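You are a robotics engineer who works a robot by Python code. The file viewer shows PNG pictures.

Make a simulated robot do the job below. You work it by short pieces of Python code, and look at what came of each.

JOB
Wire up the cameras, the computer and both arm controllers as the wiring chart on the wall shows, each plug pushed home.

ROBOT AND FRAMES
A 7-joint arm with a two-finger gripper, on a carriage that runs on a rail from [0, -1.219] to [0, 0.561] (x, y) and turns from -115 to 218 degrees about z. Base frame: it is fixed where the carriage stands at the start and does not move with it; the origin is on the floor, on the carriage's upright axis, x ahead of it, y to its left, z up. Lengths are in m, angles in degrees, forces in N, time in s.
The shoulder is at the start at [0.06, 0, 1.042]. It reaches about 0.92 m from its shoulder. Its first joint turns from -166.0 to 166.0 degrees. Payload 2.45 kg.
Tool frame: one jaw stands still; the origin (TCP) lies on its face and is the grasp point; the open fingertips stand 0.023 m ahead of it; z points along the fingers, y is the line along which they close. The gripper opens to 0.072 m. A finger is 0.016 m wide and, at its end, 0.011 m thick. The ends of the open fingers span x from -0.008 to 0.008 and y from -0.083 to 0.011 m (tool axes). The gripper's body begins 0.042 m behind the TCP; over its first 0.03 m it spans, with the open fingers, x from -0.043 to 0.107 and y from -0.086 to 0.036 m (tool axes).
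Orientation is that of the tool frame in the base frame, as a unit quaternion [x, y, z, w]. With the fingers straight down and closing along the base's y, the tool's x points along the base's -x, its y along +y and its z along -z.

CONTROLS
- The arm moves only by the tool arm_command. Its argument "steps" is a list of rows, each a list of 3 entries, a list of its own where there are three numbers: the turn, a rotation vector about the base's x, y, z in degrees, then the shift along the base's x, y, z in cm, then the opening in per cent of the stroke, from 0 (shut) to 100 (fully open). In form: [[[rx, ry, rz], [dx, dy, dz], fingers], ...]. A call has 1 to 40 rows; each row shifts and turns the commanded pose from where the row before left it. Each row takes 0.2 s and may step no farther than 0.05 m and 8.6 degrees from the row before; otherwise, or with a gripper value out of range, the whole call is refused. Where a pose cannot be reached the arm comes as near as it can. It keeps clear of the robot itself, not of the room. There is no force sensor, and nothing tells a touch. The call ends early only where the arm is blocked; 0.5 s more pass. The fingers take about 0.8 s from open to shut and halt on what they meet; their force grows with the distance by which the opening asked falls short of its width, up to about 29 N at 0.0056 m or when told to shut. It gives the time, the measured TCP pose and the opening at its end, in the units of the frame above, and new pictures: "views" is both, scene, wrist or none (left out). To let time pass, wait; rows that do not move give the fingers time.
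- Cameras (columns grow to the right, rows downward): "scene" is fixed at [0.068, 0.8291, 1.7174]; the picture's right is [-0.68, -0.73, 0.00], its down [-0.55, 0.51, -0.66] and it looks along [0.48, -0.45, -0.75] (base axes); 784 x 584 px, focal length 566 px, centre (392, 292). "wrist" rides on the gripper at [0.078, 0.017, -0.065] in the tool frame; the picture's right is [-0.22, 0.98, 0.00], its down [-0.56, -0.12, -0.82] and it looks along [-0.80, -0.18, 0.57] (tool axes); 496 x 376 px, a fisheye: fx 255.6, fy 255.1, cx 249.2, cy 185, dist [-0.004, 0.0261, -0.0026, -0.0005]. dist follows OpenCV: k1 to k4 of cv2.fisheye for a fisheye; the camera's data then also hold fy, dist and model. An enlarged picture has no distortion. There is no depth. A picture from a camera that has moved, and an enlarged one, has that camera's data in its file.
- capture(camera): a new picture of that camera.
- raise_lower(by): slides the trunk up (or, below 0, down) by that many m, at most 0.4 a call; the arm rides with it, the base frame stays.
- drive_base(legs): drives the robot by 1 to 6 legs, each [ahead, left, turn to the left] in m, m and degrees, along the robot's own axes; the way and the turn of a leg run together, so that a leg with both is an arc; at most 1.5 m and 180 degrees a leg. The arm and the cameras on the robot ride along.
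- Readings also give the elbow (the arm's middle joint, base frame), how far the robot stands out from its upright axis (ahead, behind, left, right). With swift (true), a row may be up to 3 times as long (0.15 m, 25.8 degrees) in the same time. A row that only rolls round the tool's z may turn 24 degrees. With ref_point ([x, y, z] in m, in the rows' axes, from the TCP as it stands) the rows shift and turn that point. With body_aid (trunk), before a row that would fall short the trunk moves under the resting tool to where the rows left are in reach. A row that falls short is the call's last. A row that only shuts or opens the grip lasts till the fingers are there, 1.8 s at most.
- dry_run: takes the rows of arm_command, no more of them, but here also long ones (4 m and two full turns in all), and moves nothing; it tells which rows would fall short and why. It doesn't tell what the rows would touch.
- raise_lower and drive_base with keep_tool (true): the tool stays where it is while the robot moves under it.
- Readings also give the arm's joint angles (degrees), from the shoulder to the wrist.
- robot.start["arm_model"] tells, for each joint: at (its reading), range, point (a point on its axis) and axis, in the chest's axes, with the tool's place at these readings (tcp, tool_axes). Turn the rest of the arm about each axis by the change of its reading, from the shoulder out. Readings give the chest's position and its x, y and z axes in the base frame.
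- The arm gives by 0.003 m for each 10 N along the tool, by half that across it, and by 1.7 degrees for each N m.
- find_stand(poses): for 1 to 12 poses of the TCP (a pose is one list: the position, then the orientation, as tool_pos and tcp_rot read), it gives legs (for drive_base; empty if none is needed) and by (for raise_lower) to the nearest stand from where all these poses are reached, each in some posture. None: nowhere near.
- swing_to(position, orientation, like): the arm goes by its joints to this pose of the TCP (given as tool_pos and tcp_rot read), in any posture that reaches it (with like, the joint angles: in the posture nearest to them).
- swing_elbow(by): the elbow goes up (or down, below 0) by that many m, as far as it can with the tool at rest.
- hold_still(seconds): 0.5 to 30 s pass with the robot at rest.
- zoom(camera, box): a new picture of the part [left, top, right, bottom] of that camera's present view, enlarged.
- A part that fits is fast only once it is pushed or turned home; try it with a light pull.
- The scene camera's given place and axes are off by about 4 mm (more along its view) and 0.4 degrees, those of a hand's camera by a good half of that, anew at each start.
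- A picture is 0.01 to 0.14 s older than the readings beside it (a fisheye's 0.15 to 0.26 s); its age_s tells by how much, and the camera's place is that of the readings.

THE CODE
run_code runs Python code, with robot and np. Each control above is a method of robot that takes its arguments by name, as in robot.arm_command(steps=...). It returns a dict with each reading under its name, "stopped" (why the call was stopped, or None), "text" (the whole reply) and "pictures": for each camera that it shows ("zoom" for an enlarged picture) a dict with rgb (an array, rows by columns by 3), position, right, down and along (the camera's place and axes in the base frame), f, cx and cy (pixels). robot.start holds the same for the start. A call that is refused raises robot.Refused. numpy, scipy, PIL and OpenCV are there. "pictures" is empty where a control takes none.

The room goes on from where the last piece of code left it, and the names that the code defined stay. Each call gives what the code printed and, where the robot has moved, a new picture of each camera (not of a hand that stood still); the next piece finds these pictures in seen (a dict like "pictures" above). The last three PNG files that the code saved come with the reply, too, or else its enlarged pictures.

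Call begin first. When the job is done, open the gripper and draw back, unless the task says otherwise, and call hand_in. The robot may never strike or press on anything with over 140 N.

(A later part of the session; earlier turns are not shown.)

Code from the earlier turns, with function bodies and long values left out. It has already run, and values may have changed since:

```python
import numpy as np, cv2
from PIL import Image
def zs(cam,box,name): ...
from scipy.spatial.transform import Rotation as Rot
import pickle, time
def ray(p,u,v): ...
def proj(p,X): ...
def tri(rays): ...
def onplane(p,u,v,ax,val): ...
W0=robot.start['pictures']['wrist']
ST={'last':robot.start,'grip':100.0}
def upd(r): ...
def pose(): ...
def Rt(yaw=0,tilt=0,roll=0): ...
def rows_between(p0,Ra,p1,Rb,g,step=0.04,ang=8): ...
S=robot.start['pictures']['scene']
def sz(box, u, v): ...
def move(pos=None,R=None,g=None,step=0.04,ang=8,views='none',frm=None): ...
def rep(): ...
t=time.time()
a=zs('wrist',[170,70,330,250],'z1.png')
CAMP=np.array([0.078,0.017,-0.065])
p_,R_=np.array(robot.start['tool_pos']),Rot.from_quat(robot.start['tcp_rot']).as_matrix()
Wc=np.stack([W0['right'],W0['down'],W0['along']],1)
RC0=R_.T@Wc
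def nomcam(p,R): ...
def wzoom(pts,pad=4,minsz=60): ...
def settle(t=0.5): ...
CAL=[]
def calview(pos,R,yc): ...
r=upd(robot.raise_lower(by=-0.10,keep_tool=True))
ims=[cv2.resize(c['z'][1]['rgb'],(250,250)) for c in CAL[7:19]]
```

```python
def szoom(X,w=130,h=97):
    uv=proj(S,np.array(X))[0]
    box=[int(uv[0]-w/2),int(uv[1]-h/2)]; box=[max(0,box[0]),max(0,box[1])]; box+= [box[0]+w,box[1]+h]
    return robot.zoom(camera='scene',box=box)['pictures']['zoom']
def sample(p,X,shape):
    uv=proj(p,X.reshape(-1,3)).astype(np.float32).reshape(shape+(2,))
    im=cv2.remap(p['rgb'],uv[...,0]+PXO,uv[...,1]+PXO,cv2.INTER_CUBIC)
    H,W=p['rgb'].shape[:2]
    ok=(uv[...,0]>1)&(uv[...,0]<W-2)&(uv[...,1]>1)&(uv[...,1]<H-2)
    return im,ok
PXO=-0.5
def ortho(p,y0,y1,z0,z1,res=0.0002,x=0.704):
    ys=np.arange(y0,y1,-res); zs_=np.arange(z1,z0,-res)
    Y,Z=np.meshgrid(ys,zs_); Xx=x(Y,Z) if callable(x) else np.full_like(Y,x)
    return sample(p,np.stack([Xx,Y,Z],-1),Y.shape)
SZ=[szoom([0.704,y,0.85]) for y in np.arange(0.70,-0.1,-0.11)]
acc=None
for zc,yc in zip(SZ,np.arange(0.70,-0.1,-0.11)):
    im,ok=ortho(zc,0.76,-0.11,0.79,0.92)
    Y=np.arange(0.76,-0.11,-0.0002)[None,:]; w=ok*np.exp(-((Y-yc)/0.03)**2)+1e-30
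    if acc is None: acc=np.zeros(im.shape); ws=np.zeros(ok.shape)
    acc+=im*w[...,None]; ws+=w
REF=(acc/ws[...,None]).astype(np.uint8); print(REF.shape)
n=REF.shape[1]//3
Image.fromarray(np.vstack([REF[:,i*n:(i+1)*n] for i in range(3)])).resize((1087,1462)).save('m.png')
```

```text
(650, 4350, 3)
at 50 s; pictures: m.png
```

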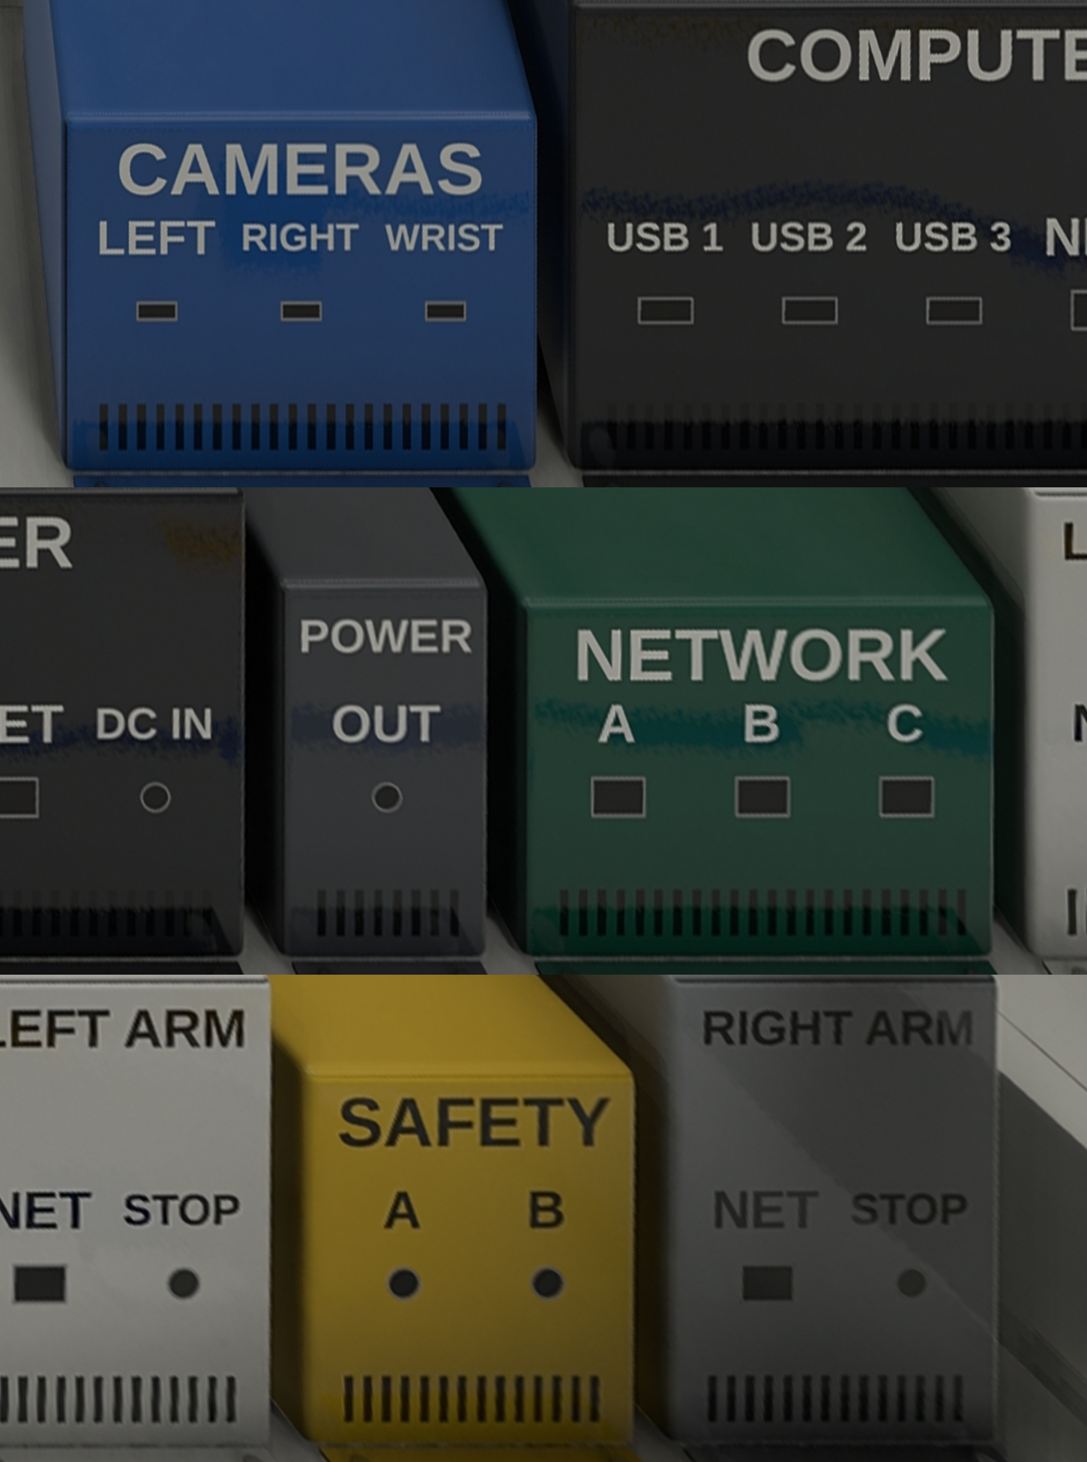

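```python
RES=0.0002
def feat(im,s1=1.2,s2=7):
    g=im.astype(np.float32)@np.array([0.45,0.45,0.1],np.float32)
    return cv2.GaussianBlur(g,(0,0),s1)-cv2.GaussianBlur(g,(0,0),s2)
FREF=feat(REF)
def peak(c):
    j,i=np.unravel_index(np.argmax(c),c.shape); v=c[j,i]
    if not(0<i<c.shape[1]-1 and 0<j<c.shape[0]-1): return i,j,-1
    di=0.5*(c[j,i-1]-c[j,i+1])/(c[j,i-1]-2*v+c[j,i+1]); dj=0.5*(c[j-1,i]-c[j+1,i])/(c[j-1,i]-2*v+c[j+1,i])
    return i+di,j+dj,v
pn=['LEFT','RIGHT','WRIST','USB1','USB2','USB3','CNET','DC','OUT','NA','NB','NC','LNET','LSTOP','SA','SB','RNET','RSTOP']
pp=[(157,0),(301,0),(445,0),(665,0),(810,0),(954,0),(11,1),(155,1),(387,1),(618,1),(762,1),(906,1),(40,2),(184,2),(403,2),(548,2),(767,2),(912,2)]
PREF={}
for nme,(u,rw) in zip(pn,pp):
    u=int(round(u/1087*1450+rw*1450)); v=413
    T=FREF[v-36:v+37,u-46:u+47][::-1,::-1].copy()
    c=cv2.matchTemplate(FREF[v-46:v+47,u-56:u+57],T,cv2.TM_CCOEFF_NORMED)
    i,j,s=peak(c); PREF[nme]=(u+(i-10)/2,v+(j-10)/2); print(nme,round(0.76-PREF[nme][0]*RES,4),round(0.92-PREF[nme][1]*RES,4),round(s,2))
# landmarks: (u,v,half w,half h)
LM=[(int(round(u)),int(round(v)),46,36) for u,v in PREF.values()]
def addrow(u0,u1,rw,v,hh=42):
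    a,b=u0/0.75+rw*1450,u1/0.75+rw*1450; n=max(1,int(round((b-a)/70)))
    for k in range(n): LM.append((int(a+(k+.5)*(b-a)/n),int((v-rw*487.3)/0.75),40,hh))
for a_ in [(98,215,0,238,32),(240,358,0,238,32),(385,503,0,238,32),(606,724,0,238,32),(750,868,0,238,32),(895,1012,0,238,32),(1044,1150,0,238,32),(118,483,0,169),(748,1160,0,55),
          (95,213,1,724,32),(331,440,1,724,32),(595,640,1,724,32),(740,783,1,724,32),(884,925,1,724,32),(299,472,1,637,32),(576,948,1,655),
          (-18,92,2,1210,32),(123,240,2,1210,32),(382,422,2,1210,32),(527,566,2,1210,32),(712,820,2,1210,32),(850,968,2,1210,32),(-20,246,2,1028,34),(338,610,2,1122),(702,975,2,1028,34)]: addrow(*a_)
print(len(LM))
LM0=np.array([[0.704,0.76-l[0]*RES,0.92-l[1]*RES] for l in LM])
def match(z,LMX,cam=None,sr=0.005,thr=0.8):
    # returns list of (idx,u,v,score) in picture z; LMX 3D landmarks; cam = better guess of the camera
    cam=cam or z; out=[]; uv=proj(cam,LMX); H,W=z['rgb'].shape[:2]; m=int(sr/RES)
    dep=(LMX-cam['position'])@cam['along']
    cam=dict(cam); cam['rgb']=z['rgb']
    for k,(u,v,hw,hh) in enumerate(LM):
        if dep[k]<0.02 or not(10<uv[k,0]<W-10 and 10<uv[k,1]<H-10): continue
        pad=m+14
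        du,dv=np.meshgrid(np.arange(-hw-pad,hw+pad+1),np.arange(-hh-pad,hh+pad+1))
        X=LMX[k]+np.stack([0*du,-du*RES,-dv*RES],-1)
        im,ok=sample(cam,X,du.shape)
        if not ok[pad:-pad,pad:-pad].all(): continue
        c=cv2.matchTemplate(feat(im)[14:-14,14:-14],FREF[v-hh:v+hh+1,u-hw:u+hw+1],cv2.TM_CCOEFF_NORMED)
        i,j,s=peak(c)
        if s>thr:
            q=proj(cam,LMX[k]+np.array([0,-(i-m)*RES,-(j-m)*RES]))[0]; out.append((k,q[0],q[1],s,(i-m)*RES,(j-m)*RES))
    return out
for c in CAL:
    c['obs']=[]
    for z in c['z']:
        c['obs'].append(match(z,LM0))
    al=np.array(sum(c['obs'],[])); print(len(al),np.round(np.median(al[:,4:],0)*1000,2),np.round(al[:,4:].std(0)*1000,2))
```

```text
LEFT 0.7182 0.8371 0.99
RIGHT 0.6797 0.8371 0.99
WRIST 0.6412 0.8371 0.99
USB1 0.5825 0.8372 0.98
USB2 0.544 0.8373 0.98
USB3 0.5055 0.8372 0.99
CNET 0.4671 0.8373 0.98
DC 0.4286 0.8374 0.99
OUT 0.3668 0.8374 0.99
NA 0.3051 0.8375 0.98
NB 0.2666 0.8375 0.99
NC 0.2282 0.8375 0.99
LNET 0.1695 0.8376 0.99
LSTOP 0.1311 0.8377 0.99
SA 0.0724 0.8377 0.99
SB 0.034 0.8378 0.99
RNET -0.0247 0.8378 0.98
RSTOP -0.0631 0.8378 0.93
89
1 [ 4.41 -2.75] [0. 0.]
14 [ 1.35 -1.74] [1.26 0.44]
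11 [ 0.1  -4.13] [2.69 0.29]
Traceback (most recent call last):
  File "code12", line 51, in <module>
    al=np.array(sum(c['obs'],[])); print(len(al),np.round(np.median(al[:,4:],0)*1000,2),np.round(al[:,4:].std(0)*1000,2))
                                                                    ~~^^^^^^
IndexError: too many indices for array: array is 1-dimensional, but 2 were indexed
at 50 s; pictures: none, as the robot has not moved
```

```python
for c in CAL:
    c['obs']=[match(z,LM0,sr=0.011,thr=0.82) for z in c['z']]
    al=np.array(sum(c['obs'],[])); 
    if len(al): print(len(al),np.round(np.median(al[:,4:],0)*1000,2),np.round(al[:,4:].std(0)*1000,2))
    else: print('none')
```

```text
13 [ 6.38 -2.85] [1.01 0.28]
21 [ 2.06 -1.67] [2.52 0.47]
13 [-2.04 -4.15] [2.69 0.39]
18 [ 6.73 -4.59] [1.77 0.36]
29 [ 4.42 -2.86] [2.89 0.48]
38 [ 6.61 -1.2 ] [2.59 0.63]
13 [ 3.19 -5.16] [1.41 0.17]
25 [-0.98 -4.13] [2.72 0.62]
33 [ 3.54 -2.09] [2.85 0.47]
24 [-1.23 -2.52] [2.92 0.38]
37 [-1.18 -3.04] [3.11 0.66]
25 [-2.6   0.84] [3.36 0.61]
24 [-2.41 -3.34] [3.1  0.45]
39 [ 2.47 -4.09] [3.12 0.43]
23 [-4.48 -2.3 ] [3.66 0.66]
18 [-1.67 -3.17] [2.49 0.74]
26 [-6.27 -3.76] [2.65 0.85]
12 [-2.37 -1.61] [1.13 0.47]
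12 [-8.66 -2.29] [1.85 0.49]
at 50 s; pictures: none, as the robot has not moved
```

```python
from scipy.optimize import least_squares
def Cm(p): return np.stack([p['right'],p['down'],p['along']],1)
def orth(M):
    U,_,Vt=np.linalg.svd(M); return U@Vt
def adj(p,d):
    C=orth(Cm(p)); q=dict(p); q['position']=np.array(p['position'])+C@np.array(d[:3]); C=C@Rot.from_rotvec(d[3:6]).as_matrix()
    q['right'],q['down'],q['along']=C[:,0],C[:,1],C[:,2]; return q
def adjw(p,d,about):
    D=Rot.from_rotvec(d[3:6]).as_matrix(); q=dict(p)
    q['position']=about+D@(np.array(p['position'])-about)+d[:3]
    for k in('right','down','along'): q[k]=D@p[k]
    return q
Sbig=dict(S); Sbig['f']=S['f']*6; Sbig['cx']=S['cx']*6; Sbig['cy']=S['cy']*6
SOBS=proj(Sbig,LM0)
def lmx(pl,sc):
    cam=adj(Sbig,sc); out=[]
    d=((SOBS[:,:1]-cam['cx'])/cam['f'])*cam['right']+((SOBS[:,1:]-cam['cy'])/cam['f'])*cam['down']+cam['along']
    n=np.array([1,-pl[1],-pl[2]]); P0=np.array([pl[0],0.33,0.837])
    t=((P0-cam['position'])@n)/(d@n)
    return cam['position']+d*t[:,None]
def resid(x,views,full=False):
    he,sc,pl=x[:6],x[6:12],x[12:15]; X=lmx(pl,sc); rs=[]
    for i,c in enumerate(views):
        dv=x[15+6*i:21+6*i]
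        for z,ob in zip(c['z'],c['obs']):
            if not ob: continue
            ob=np.array(ob); cam=adjw(adj(z,he),dv,c['tool'][0]); k=ob[:,0].astype(int)
            e=(proj(cam,X[k])-ob[:,1:3])*(((X[k]-cam['position'])@cam['along'])/z['f'])[:,None]
            rs.append(e.ravel()/0.0001)
    img=np.concatenate(rs)
    pri=np.concatenate([(x[15:].reshape(-1,6)/np.array([.0005]*3+[.002]*3)).ravel(),he/np.array([.003]*3+[.005]*3),sc/np.array([.005]*3+[.007]*3),[pl[2]/0.0005]])
    if full: return img,pri
    return np.concatenate([img,pri])
def solve(views,x0=None):
    if x0 is None: x0=np.zeros(15+6*len(views)); x0[12]=0.704
    s=least_squares(resid,x0,args=(views,),x_scale=0.001,loss='soft_l1',f_scale=2)
    x=s.x; img,pri=resid(x,views,True); cov=np.linalg.inv(s.jac.T@s.jac); sd=np.sqrt(np.diag(cov))
    print('img rms mm',np.sqrt((img**2).mean())*0.1,'med',np.median(abs(img))*.1)
    print('he',x[:3]*1000,np.degrees(x[3:6]),'sd',sd[:3]*1000,np.degrees(sd[3:6]));print('scene',x[6:9]*1000,np.degrees(x[9:12]));print('plane',x[12:15],sd[12:15])
    return x
XS=solve(CAL)
dv=XS[15:].reshape(-1,6); print(np.round(np.c_[dv[:,:3]*1000,np.degrees(dv[:,3:])],2))
LMX=lmx(XS[12:15],XS[6:12])
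for i,n in enumerate(pn): print(n,LMX[i])
```

```text
img rms mm 0.1076842157981913 med 0.06528629040772359
he [-2.4365 -1.2456 -0.5216] [-0.158  -0.0953  0.0733] sd [0.4379 0.7795 0.5302] [0.0524 0.0419 0.0434]
scene [7.0543 2.3854 8.1808] [ 0.0925 -0.0262  0.1061]
plane [0.695  0.0003 0.0004] [0.0004 0.0006 0.0005]
[[-0.1   0.31  1.21  0.06 -0.07 -0.03]
 [ 0.41 -0.24  0.63 -0.06 -0.03 -0.04]
 [ 0.04  0.33 -0.5  -0.08  0.03 -0.07]
 [ 0.2  -0.26 -0.5  -0.02  0.    0.01]
 [ 1.    0.61 -0.45 -0.08 -0.01  0.08]
 [-0.52  1.12  0.3  -0.1  -0.19  0.05]
 [-0.9  -0.34 -0.46  0.14  0.07 -0.01]
 [-0.14 -1.55 -0.34 -0.04  0.05 -0.04]
 [ 0.63 -0.69  0.4   0.02 -0.19 -0.04]
 [-1.24  0.38  0.15 -0.01 -0.07 -0.01]
 [ 0.12 -0.23  0.64  0.03  0.11 -0.12]
 [-0.13 -0.97  0.3   0.12 -0.06 -0.01]
 [-0.17 -0.23 -0.15 -0.04 -0.08  0.05]
 [-0.51  0.72 -0.66  0.15 -0.21  0.05]
 [ 0.74 -0.45 -0.51 -0.13 -0.02  0.04]
 [ 0.76 -0.11  0.07 -0.04  0.12  0.01]
 [ 0.11  0.33 -0.04 -0.11  0.25  0.01]
 [-0.11  0.47  0.47  0.08 -0.03  0.09]
 [-0.26  0.41 -0.13  0.   -0.02 -0.03]]
LEFT [0.6952 0.7114 0.8424]
RIGHT [0.6951 0.6735 0.8424]
WRIST [0.6951 0.6354 0.8424]
USB1 [0.6951 0.5774 0.8425]
USB2 [0.6951 0.5395 0.8425]
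USB3 [0.6951 0.5015 0.8424]
CNET [0.6951 0.4634 0.8426]
DC [0.6951 0.4255 0.8425]
OUT [0.695  0.3645 0.8425]
NA [0.695  0.3036 0.8424]
NB [0.695  0.2655 0.8425]
NC [0.695  0.2276 0.8425]
LNET [0.695  0.1695 0.8424]
LSTOP [0.695  0.1315 0.8424]
SA [0.695  0.0736 0.8423]
SB [0.6949 0.0357 0.8425]
RNET [ 0.6949 -0.0223  0.8424]
RSTOP [ 0.6949 -0.0604  0.8424]
at 50 s; pictures: none, as the robot has not moved
```

```python
for i,c in enumerate(CAL):
    c['obs']=[match(z,LMX,cam=adjw(adj(z,XS[:6]),XS[15+6*i:21+6*i],c['tool'][0]),sr=0.0015,thr=0.88) for z in c['z']]
XS=solve(CAL,XS)
HE,SC=XS[:6].copy(),XS[6:12].copy(); LMX=lmx(XS[12:15],SC)
PORT={n:LMX[i].copy() for i,n in enumerate(pn)}
print(PORT)
def wc(z): return adj(z,HE)
def sc(z): return adj(z,SC)
def topview(p,x0,x1,y0,y1,z,res=0.0005):
    # picture with +x up and +y to the left
    xs=np.arange(x1,x0,-res); ys=np.arange(y1,y0,-res); Y,X=np.meshgrid(ys,xs)
    return sample(p,np.stack([X,Y,np.full_like(X,z)],-1),X.shape)
# table height from the flange of the camera box and of the safety box: compare views
def cmp_h(cams,x0,x1,y0,y1,hs):
    for h in hs:
        fs=[]
        for cm in cams:
            im,ok=topview(cm,x0,x1,y0,y1,h,0.0002); f=feat(im)[10:-10,10:-10]; fs.append((f-f.mean())/f.std())
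        print(round(h,4),[round(float((fs[0]*f).mean()),2) for f in fs[1:]])
def calcam(i,j): return adjw(adj(CAL[i]['z'][j],HE),XS[15+6*i:21+6*i],CAL[i]['tool'][0])
cams=[sc(SZ[0])]+[calcam(i,0) for i in (1,2,3,4,5)]
ims=[topview(cm,0.67,0.71,0.70,0.75,0.798,0.00015)[0] for cm in cams]
Image.fromarray(np.vstack([np.hstack(ims[:3]),np.hstack(ims[3:])])).save('m.png')
cmp_h(cams,0.679,0.695,0.715,0.745,np.arange(0.794,0.804,0.001))
```

```text
img rms mm 0.10068630321900277 med 0.0633884515821718
he [-2.395  -1.271  -0.6709] [-0.1938 -0.1001  0.0755] sd [0.4383 0.7812 0.5339] [0.0526 0.0419 0.0435]
scene [7.312  2.6763 8.0144] [ 0.1061 -0.0367  0.1181]
plane [0.6949 0.0004 0.0004] [0.0004 0.0005 0.0005]
{'LEFT': array([0.6951, 0.7114, 0.8425]), 'RIGHT': array([0.6951, 0.6735, 0.8425]), 'WRIST': array([0.6951, 0.6354, 0.8425]), 'USB1': array([0.695 , 0.5774, 0.8426]), 'USB2': array([0.695 , 0.5395, 0.8426]), 'USB3': array([0.695 , 0.5016, 0.8425]), 'CNET': array([0.695 , 0.4635, 0.8427]), 'DC': array([0.695 , 0.4255, 0.8426]), 'OUT': array([0.6949, 0.3645, 0.8426]), 'NA': array([0.6949, 0.3037, 0.8425]), 'NB': array([0.6949, 0.2655, 0.8427]), 'NC': array([0.6949, 0.2276, 0.8426]), 'LNET': array([0.6949, 0.1695, 0.8426]), 'LSTOP': array([0.6949, 0.1316, 0.8425]), 'SA': array([0.6948, 0.0737, 0.8425]), 'SB': array([0.6948, 0.0357, 0.8426]), 'RNET': array([ 0.6948, -0.0222,  0.8426]), 'RSTOP': array([ 0.6948, -0.0604,  0.8425])}
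0.794 [-0.03, -0.24, -0.24, -0.03, -0.01]
0.795 [0.03, -0.08, 0.05, 0.02, 0.01]
0.796 [0.14, 0.05, 0.22, 0.11, 0.06]
0.797 [0.28, 0.22, 0.38, 0.27, 0.18]
0.798 [0.46, 0.3, 0.33, 0.44, 0.31]
0.799 [0.51, 0.12, 0.1, 0.5, 0.27]
0.8 [0.33, 0.17, 0.36, 0.31, 0.13]
0.801 [0.08, 0.04, 0.2, 0.04, 0.05]
0.802 [-0.03, -0.02, 0.07, -0.05, 0.04]
0.803 [0.01, -0.07, 0.02, -0.02, 0.03]
0.804 [-0.02, -0.01, 0.06, -0.04, -0.02]
at 50 s; pictures: m.png
```

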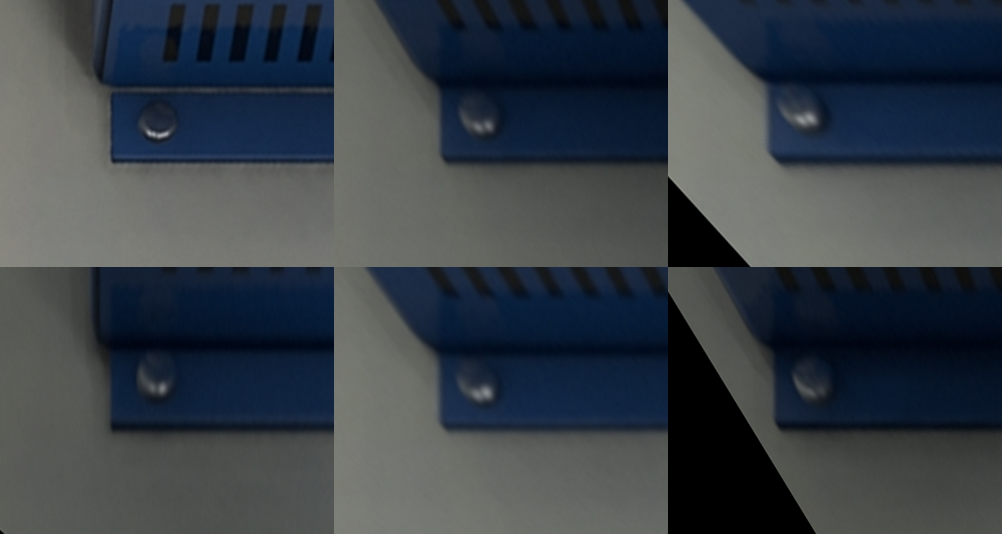

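```python
ZT=0.7975
def grid(im,x0,x1,y0,y1,res,st=0.05):
    im=np.ascontiguousarray(im)
    for x in np.arange(np.ceil(x0/st)*st,x1,st):
        v=int(round((x1-x)/res)); cv2.line(im,(0,v),(12,v),(255,255,255),1); cv2.putText(im,'%.2f'%x,(14,v+4),0,0.4,(255,255,255),1)
        for y in np.arange(np.ceil(y0/st)*st,y1,st):
            u=int(round((y1-y)/res)); cv2.drawMarker(im,(u,v),(255,255,255),cv2.MARKER_CROSS,5,1)
    for y in np.arange(np.ceil(y0/st)*st,y1,st):
        u=int(round((y1-y)/res)); cv2.putText(im,'%.2f'%y,(u-14,im.shape[0]-5),0,0.4,(255,255,255),1)
    return im
def tablemap(name='map.png',z=0.802,res=0.0007,x0=0.30,x1=0.74,y0=-0.16,y1=0.82):
    acc=None
    for box in ([140,330,400,570],[290,250,520,500],[400,170,630,400]):
        p=sc(robot.zoom(camera='scene',box=box)['pictures']['zoom'])
        im,ok=topview(p,x0,x1,y0,y1,z,res); w=cv2.distanceTransform(ok.astype(np.uint8),cv2.DIST_L2,3)**2+1e-9
        if acc is None: acc=np.zeros(im.shape);ws=np.zeros(ok.shape)
        acc+=im*w[...,None];ws+=w
    im=np.clip(acc/ws[...,None]*1.3,0,255).astype(np.uint8)
    Image.fromarray(grid(im,x0,x1,y0,y1,res)).save(name)
tablemap()
```

```text
at 50 s; pictures: map.png
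```

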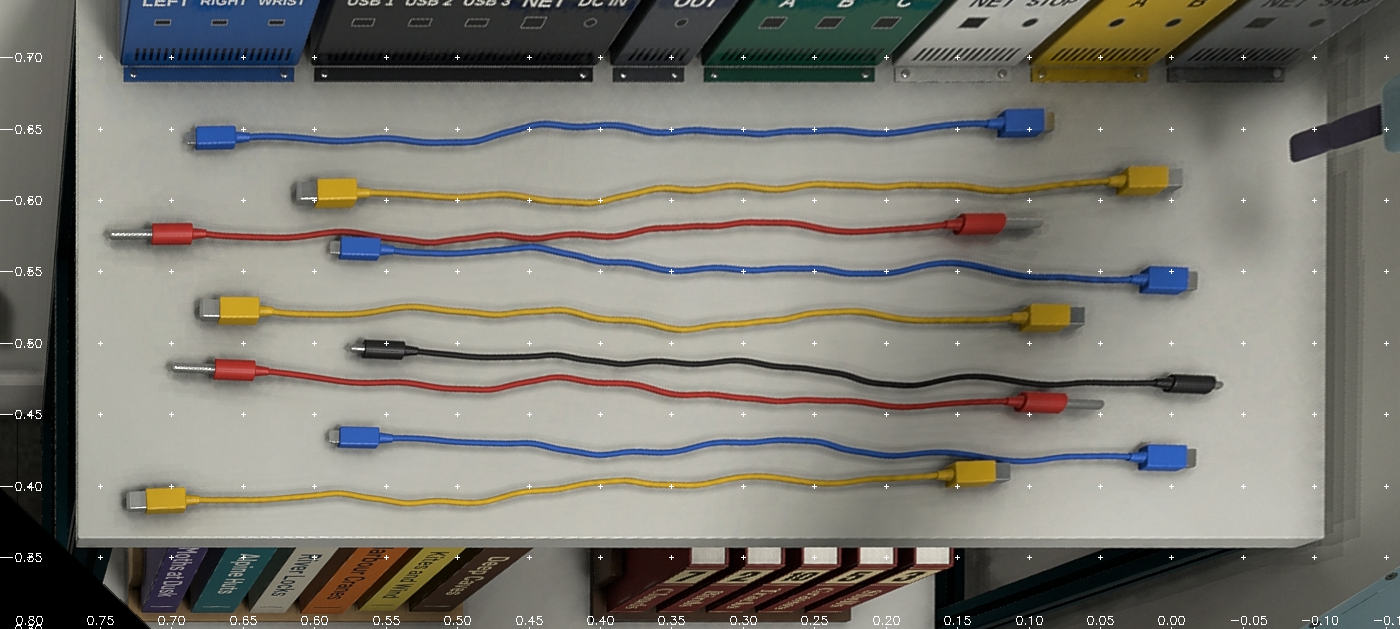

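```python
move([0.56,0.02,0.90],Rt(0,15)); 
move([0.555,0.02,0.88],Rt(-90,15)); settle(); rep()
def boxpts(c,r): return [np.array(c)+r*np.array([a,b,d]) for a in(-1,1) for b in(-1,1) for d in(-.3,.3)]
PV={}
def grab(name,c,r=0.025):
    z=wzoom(boxpts(c,r)); PV.setdefault(name,[]).append(wc(z)); return z
ims=[grab('b2r',[0.545,0.003,0.802])['rgb'],grab('y1r',[0.614,0.013,0.803])['rgb'],grab('kr',[0.471,-0.015,0.803])['rgb'],grab('y2r',[0.518,0.083,0.803])['rgb']]
Image.fromarray(np.vstack([np.hstack([cv2.resize(i,(496,496)) for i in ims[k:k+2]]) for k in (0,2)])).save('m.png')
```

```text
pos [0.5552 0.0212 0.882 ] err mm [0.3 1.4 2.1] deg [ 0.1372  0.0697 -0.0909] gap 0.0718 q [8.5, 39.8, -25.2, 93.3, -9.3, 49.9, 46.6]
at 54 s; pictures: scene, wrist, m.png
```

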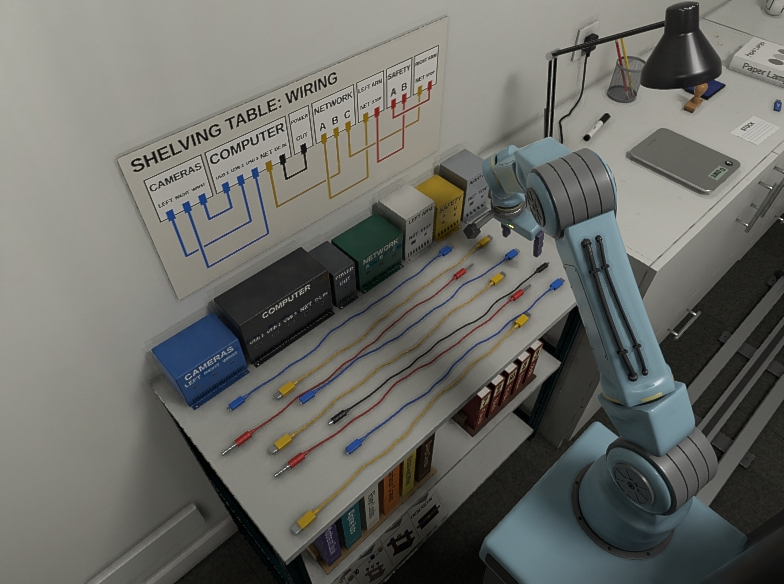

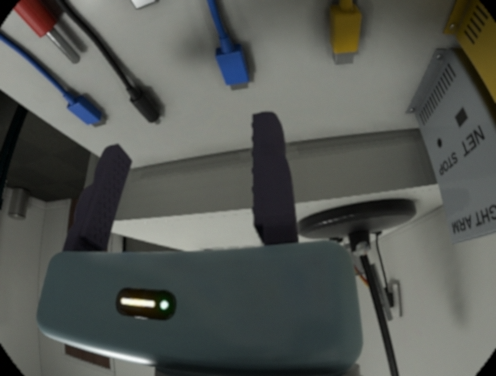

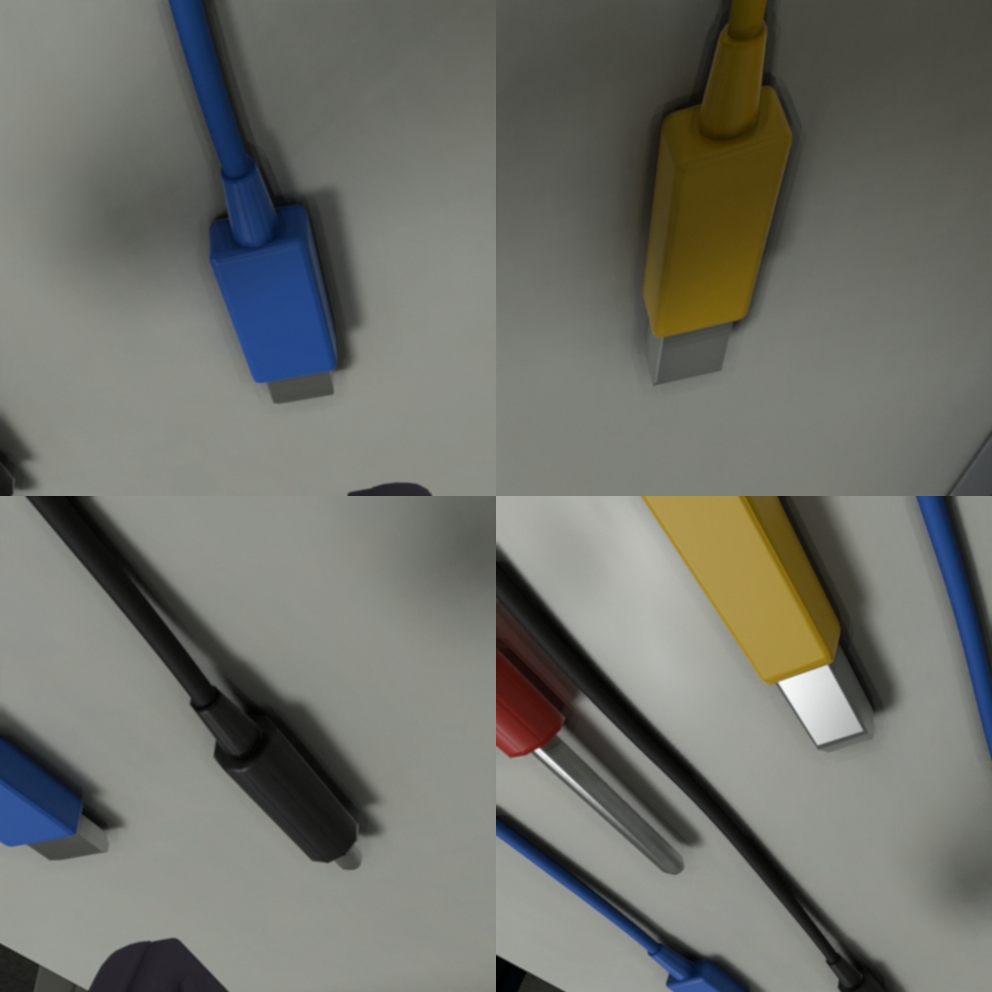

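```python
PL={'b1l':[0.644,0.670],'y1l':[0.606,0.587],'r1l':[0.577,0.71],'b2l':[0.567,0.568],'y2l':[0.523,0.655],'kl':[0.496,0.553],'r2l':[0.481,0.665],'b3l':[0.435,0.57],'y3l':[0.391,0.706],
    'b1r':[0.654,0.103],'y1r':[0.614,0.013],'r1r':[0.584,0.125],'b2r':[0.545,0.003],'y2r':[0.518,0.083],'kr':[0.471,-0.015],'r2r':[0.458,0.08],'b3r':[0.421,0.005],'y3r':[0.41,0.135]}
def c3(n): return [PL[n][0],PL[n][1],0.803]
move([0.53,0.03,0.89],Rt(-45,10)); move([0.47,0.03,0.87],Rt(0,0)); settle(); rep()
ims=[grab('b3r',c3('b3r'))['rgb'],grab('kr',c3('kr'))['rgb'],grab('r2r',c3('r2r'),0.035)['rgb'],grab('y2r',c3('y2r'))['rgb']]
grab('b2r',c3('b2r'))
move([0.44,0.05,0.845],Rt(0,15)); settle(); rep()
ims+=[grab('b3r',c3('b3r'))['rgb'],grab('kr',c3('kr'))['rgb'],grab('r2r',c3('r2r'),0.035)['rgb'],grab('y2r',c3('y2r'))['rgb']]
grab('b2r',c3('b2r'))
Image.fromarray(np.vstack([np.hstack([cv2.resize(i,(380,380)) for i in ims[k:k+4]]) for k in (0,4)])).save('m.png')
```

```text
pos [0.4704 0.031  0.8682] err mm [ 0.4  1.  -1.8] deg [-0.2292 -0.1146 -0.1146] gap 0.0718 q [39.1, 31.8, 8.2, 106.7, -19.3, 48.5, -39.9]
pos [0.4397 0.0507 0.8455] err mm [0.  0.8 0.5] deg [-0.0299  0.0681  0.2271] gap 0.0718 q [51.2, 28.6, 18.2, 122.8, -4.4, 20.0, -42.3]
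at 60 s; pictures: scene, wrist, m.png
```

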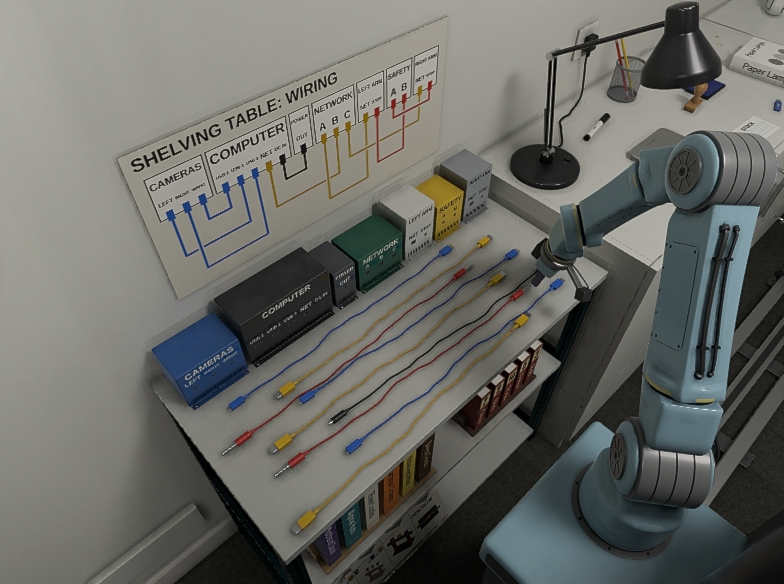

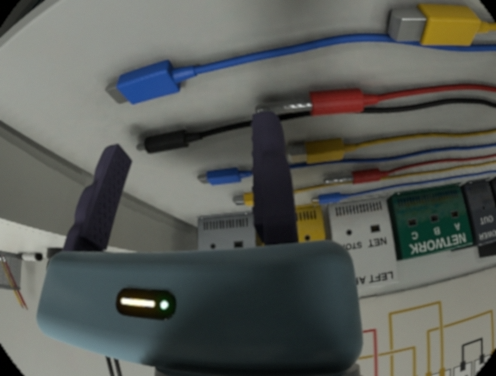

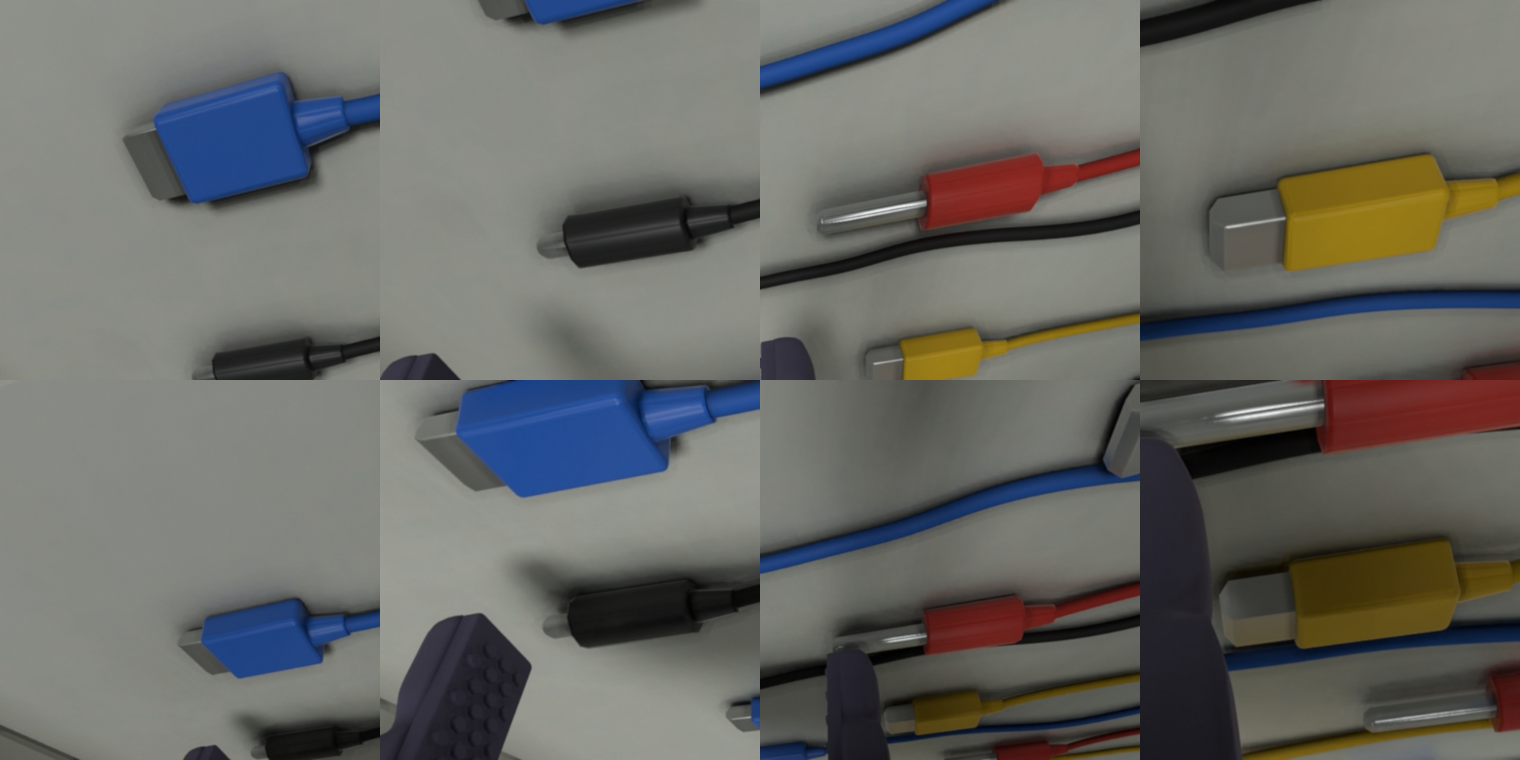

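```python
from scipy.spatial import ConvexHull
from scipy.ndimage import map_coordinates
mm=0.001
DIM={'A':dict(L=26,W=17,H=9,Lt=8,Wt=12,Ht=4.5,rnd=False,col='b'),
     'C':dict(L=26,W=13,H=7,Lt=7,Wt=8.4,Ht=2.6,rnd=False,col='b'),
     'N':dict(L=26,W=16,H=12,Lt=12,Wt=11.7,Ht=8.2,rnd=False,col='y'),
     'J':dict(L=26,W=13,H=13,Lt=30,Wt=6.3,Ht=6.3,rnd=True,col='r'),
     'D':dict(L=26,W=11,H=11,Lt=7,Wt=5.5,Ht=5.5,rnd=True,col='k')}
for d in DIM.values(): d.update(Lb=10,r1=3.4,r2=2.4)
_s=np.array([[np.cos(a)*np.cos(b),np.sin(a)*np.cos(b),np.sin(b)] for a in np.radians([0,45,90]) for b in np.radians([0,45])]+[[0,0,1]])
def ring(x,r,n=24): a=np.arange(n)*2*np.pi/n; return np.stack([np.full(n,x),r*np.cos(a),r*np.sin(a)],1)
def rect(x,w,h): return np.array([[x,a*w/2,b*h/2] for a in(-1,1) for b in(-1,1)])
def parts(d):
    L,W,H=d['L'],d['W'],d['H']; r=1.1; ch=1.0
    if d['rnd']:
        body=np.vstack([ring(0,W/2-.2),ring(-.3,W/2),ring(-L+.3,W/2),ring(-L,W/2-.2)])
        tip=np.vstack([ring(0,d['Wt']/2),ring(d['Lt']-ch,d['Wt']/2),ring(d['Lt'],d['Wt']/2-ch)])
    else:
        body=np.vstack([(np.array([L/2-r,W/2-r,H/2-r])+r*_s)*np.array([a,b,c]) for a in(-1,1) for b in(-1,1) for c in(-1,1)])+[-L/2,0,0]
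        tip=np.vstack([rect(0,d['Wt'],d['Ht']),rect(d['Lt']-ch,d['Wt'],d['Ht']),rect(d['Lt'],d['Wt']-2*ch,max(d['Ht']-2*ch,.8))])
    boot=np.vstack([ring(-L,d['r1']),ring(-L-d['Lb'],d['r2'])])
    return dict(body=body*mm,tip=tip*mm,boot=boot*mm)
def chan(rgb,col):
    f=rgb.astype(np.float32); r,g,b=f[...,0],f[...,1],f[...,2]
    c={'b':b-r,'y':(r+g)/2-b,'r':r-g,'k':-(r+g+b)/3,'i':(r+g+b)/3}[col]
    return cv2.GaussianBlur(c,(0,0),0.8)
def hits(eq,o,P,marg):
    # does the segment o->P pass through the convex body (grown by marg)?
    n,c=eq[:,:3],eq[:,3]-marg; a=n@o+c; D=(P-o)@n.T
    with np.errstate(divide='ignore',invalid='ignore'): t=-a/D
    lo=np.where(D<0,t,-np.inf).max(1); hi=np.where(D>0,t,np.inf).min(1)
    return (lo<hi),lo,hi
def silh(cam,V,step=3.):
    uv=proj(cam,V); h=ConvexHull(uv).vertices; out=[]
    for i,j in zip(h,np.roll(h,-1)):
        e=uv[j]-uv[i]; l=np.linalg.norm(e)
        if l<1.5: continue
        n=max(1,int(l/step)); nr=np.array([e[1],-e[0]])/l
        for t in (np.arange(n)+.5)/n: out.append((i,j,t,nr[0],nr[1]))
    return np.array(out)
def world(d,T): 
    return {k:v@T[1].T+T[0] for k,v in parts(d).items()}
def edges(cam,d,T,sr,occ=(),use=('body','boot'),thr=4):
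    Wd=world(d,T); o=np.array(cam['position']); res=[]
    cab=np.vstack([ring(-d['L']-d['Lb'],2.6),ring(-d['L']-d['Lb']-6,3.5)])*mm@T[1].T+T[0]
    eqs={k:ConvexHull(v).equations for k,v in list(Wd.items())+[('cab',cab)]}
    for k in use:
        V=Wd[k]; s=silh(cam,V); i,j,t=s[:,0].astype(int),s[:,1].astype(int),s[:,2:3]; P=V[i]*(1-t)+V[j]*t; ok=np.ones(len(P),bool)
        for k2,eq in eqs.items():
            if k2==k: continue
            h,lo,hi=hits(eq,o,P,0.0004)
            if k=='body' and k2=='tip': ok&=~(h&(lo<0.995))
            else: ok&=~h
        for eq in occ:
            h,lo,hi=hits(eq,o,P,0.0005); ok&=~(h&(lo<1)) if d['col']!='k' and k!='tip' else ~h
        uv=proj(cam,P); Hh,Ww=cam['rgb'].shape[:2]; ok&=(uv[:,0]>3)&(uv[:,0]<Ww-3)&(uv[:,1]>3)&(uv[:,1]<Hh-3)
        if not ok.any(): continue
        s,P,uv=s[ok],P[ok],uv[ok]; sc_=cam['f']/((P-o)@cam['along']); m=max(3,int(sr*sc_.mean())); ts=np.arange(-m-1,m+1.01,0.5)
        col='i' if k=='tip' else d['col']
        ck=cam.setdefault('ch',{}); 
        if col not in ck: ck[col]=chan(cam['rgb'],col)
        Q=uv[:,None,:]+ts[None,:,None]*s[:,None,3:5]
        v=map_coordinates(ck[col],[Q[...,1]+PXO,Q[...,0]+PXO],order=1,mode='nearest')
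        g=(v[:,:-4]-v[:,4:])/2; 
        if k=='tip': g=abs(g)
        tt=ts[2:-2]; b=np.argmax(g*np.exp(-0.5*(tt/(1.2*m))**2),1); n=np.arange(len(b)); bb=np.clip(b,1,len(tt)-2)
        den=g[n,bb-1]-2*g[n,bb]+g[n,bb+1]; off=np.clip(0.5*(g[n,bb-1]-g[n,bb+1])/np.where(abs(den)<1e-6,-1e-6,den),-1,1)
        tb=tt[bb]+off*.5; good=(g[n,b]>thr)&(b==bb)
        res.append(dict(k=k,s=s[good],q=(uv+tb[:,None]*s[:,3:5])[good],sc=sc_[good],ntot=len(s)))
    return res
def fit(cams,d0,Tf,x0,dims=(),prior=None,occ=(),use=('body','boot'),srs=(0.003,0.002,0.001,0.0007,0.0005),shift=0.,verb=True,thr=3):
    n=len(x0); x=np.r_[x0,[d0[k] for k in dims],np.zeros(2*len(cams)) if shift else []]
    def un(x):
        d=dict(d0); d.update({k:x[n+i] for i,k in enumerate(dims)})
        cs=cams if not shift else [dict(c,position=c['position']+mm*(x[n+len(dims)+2*i]*c['right']+x[n+len(dims)+2*i+1]*c['down'])) for i,c in enumerate(cams)]
        return d,Tf(x[:n],d),cs
    for c in cams: c.setdefault('ch',{})
    for sr in srs:
        d,T,cs=un(x); E=[edges(c,d,T,sr,occ[i] if occ else (),use,thr) for i,c in enumerate(cs)]
        def f(x,pr=True):
            d,T,cs=un(x); Wd=world(d,T); rs=[]
            for c,es in zip(cs,E):
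                for e in es:
                    if not len(e['s']): continue
                    s=e['s'];V=Wd[e['k']]; t=s[:,2:3]; P=V[s[:,0].astype(int)]*(1-t)+V[s[:,1].astype(int)]*t
                    rs.append(((proj(c,P)-e['q'])*s[:,3:5]).sum(1)/e['sc']/0.00015)
            if pr:
                if prior is not None: rs.append(prior(x[:n],d,T))
                if shift: rs.append(x[n+len(dims):]/shift)
                if dims: rs.append((x[n:n+len(dims)]-np.array([d0[k] for k in dims]))/3.)
            return np.concatenate(rs)
        nimg=len(f(x,False)); fs=max(1,sr/0.0007)
        def g(x):
            r=f(x); a=r[:nimg]; r[:nimg]=np.sign(a)*fs*np.sqrt(np.log1p((a/fs)**2))*0.5; return r
        sol=least_squares(g,x,max_nfev=15); x=sol.x
    d,T,cs=un(x); r=f(x,False)*0.15
    try: sd=np.sqrt(np.diag(np.linalg.inv(sol.jac.T@sol.jac)))
    except Exception: sd=x*np.nan
    if verb: print('fit n',len(r),'med mm %.3f'%np.median(abs(r)),'x',np.round(x,2),'sd',np.round(sd[:n],2))
    return dict(d=d,T=T,cams=cs,x=x[:n],E=E,sd=sd[:n],med=np.median(abs(r)))
def draw(cam,d,T,E=None,size=496,gain=1.3,extra=()):
    im=np.clip(cam['rgb']*gain,0,255).astype(np.uint8); k=size/im.shape[1]; im=cv2.resize(im,None,fx=k,fy=k,interpolation=cv2.INTER_CUBIC)
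    for V in list(world(d,T).values())+list(extra):
        uv=proj(cam,V); h=uv[ConvexHull(uv).vertices]
        cv2.polylines(im,[np.round((h*k-.5)*16).astype(np.int32)],True,(0,255,0),1,cv2.LINE_AA,4)
    for e in E or []:
        for q in e['q']: cv2.circle(im,tuple(int(a) for a in q*k),1,(255,0,255),-1)
    return im
def mosaic(ims,name='m.png',nc=3):
    h=max(i.shape[0] for i in ims); w=max(i.shape[1] for i in ims); nr=-(-len(ims)//nc); o=np.zeros((nr*h,min(nc,len(ims))*w,3),np.uint8)
    for k,i in enumerate(ims): o[k//nc*h:k//nc*h+i.shape[0],k%nc*w:k%nc*w+i.shape[1]]=i
    Image.fromarray(o).save(name)
def Ttab(x,d):  # x,y (mm), yaw (deg), dz (mm), pitch, roll
    x=np.r_[x,np.zeros(6-len(x))]
    return np.array([x[0]*mm,x[1]*mm,ZT+(d['H']/2+x[3])*mm]),Rot.from_euler('ZYX',[x[2],x[4],x[5]],degrees=True).as_matrix()
move([0.44,0.05,0.90],Rt(0,10)); move([0.56,-0.05,0.93],Rt(0,10))
SP={n:sc(szoom(c3(n),w=98,h=73)) for n in PL}
TY={n:{'y':'N','r':'J','k':'D','b':'C' if n[-1]=='l' else 'A'}[n[0]] for n in PL}
ims=[]
for n,x0 in [('b2r',[545,-9,-90]),('y2r',[518,72,-90]),('kr',[471,-27,-90]),('r2r',[458,74,-90])]:
    cams=[SP[n]]+PV[n][:3]
    F=fit(cams,DIM[TY[n]],Ttab,x0,dims=['L','W','Lb','r1','r2']+([] if DIM[TY[n]]['rnd'] else ['H']),shift=0.5,srs=(0.004,0.003,0.002,0.001,0.0007,0.0005))
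    ims+=[draw(c,F['d'],F['T'],e,size=380) for c,e in zip(F['cams'],F['E'])]+[np.zeros((9,9,3),np.uint8)]*(4-len(cams))
mosaic(ims,nc=4)
```

```text
fit n 596 med mm 0.046 x [543.91  -9.01 -92.03  27.7   15.81  10.02   3.82   2.53   8.57   0.19  -0.55  -0.25  -0.18   1.     0.28  -0.68  -1.11] sd [0.31 0.28 0.13]
fit n 661 med mm 0.044 x [517.15  76.13 -90.28  27.8   14.64  10.02   3.69   2.58  11.81   0.14  -0.45  -0.76  -0.46   0.35   0.62  -0.52  -0.15] sd [0.29 0.21 0.13]
fit n 361 med mm 0.055 x [470.46 -25.99 -92.47  26.74  11.71   9.81   5.79   1.93   0.47  -0.56  -0.1   -0.39   1.     0.63  -0.78  -0.74] sd [0.28 0.3  0.17]
fit n 273 med mm 0.078 x [456.61  79.45 -92.31  21.87  13.27   5.89   6.62   6.66   0.48   0.11   0.55   0.43  -0.21  -0.34] sd [0.31 0.31 0.19]
at 62 s; pictures: scene, wrist, m.png
```

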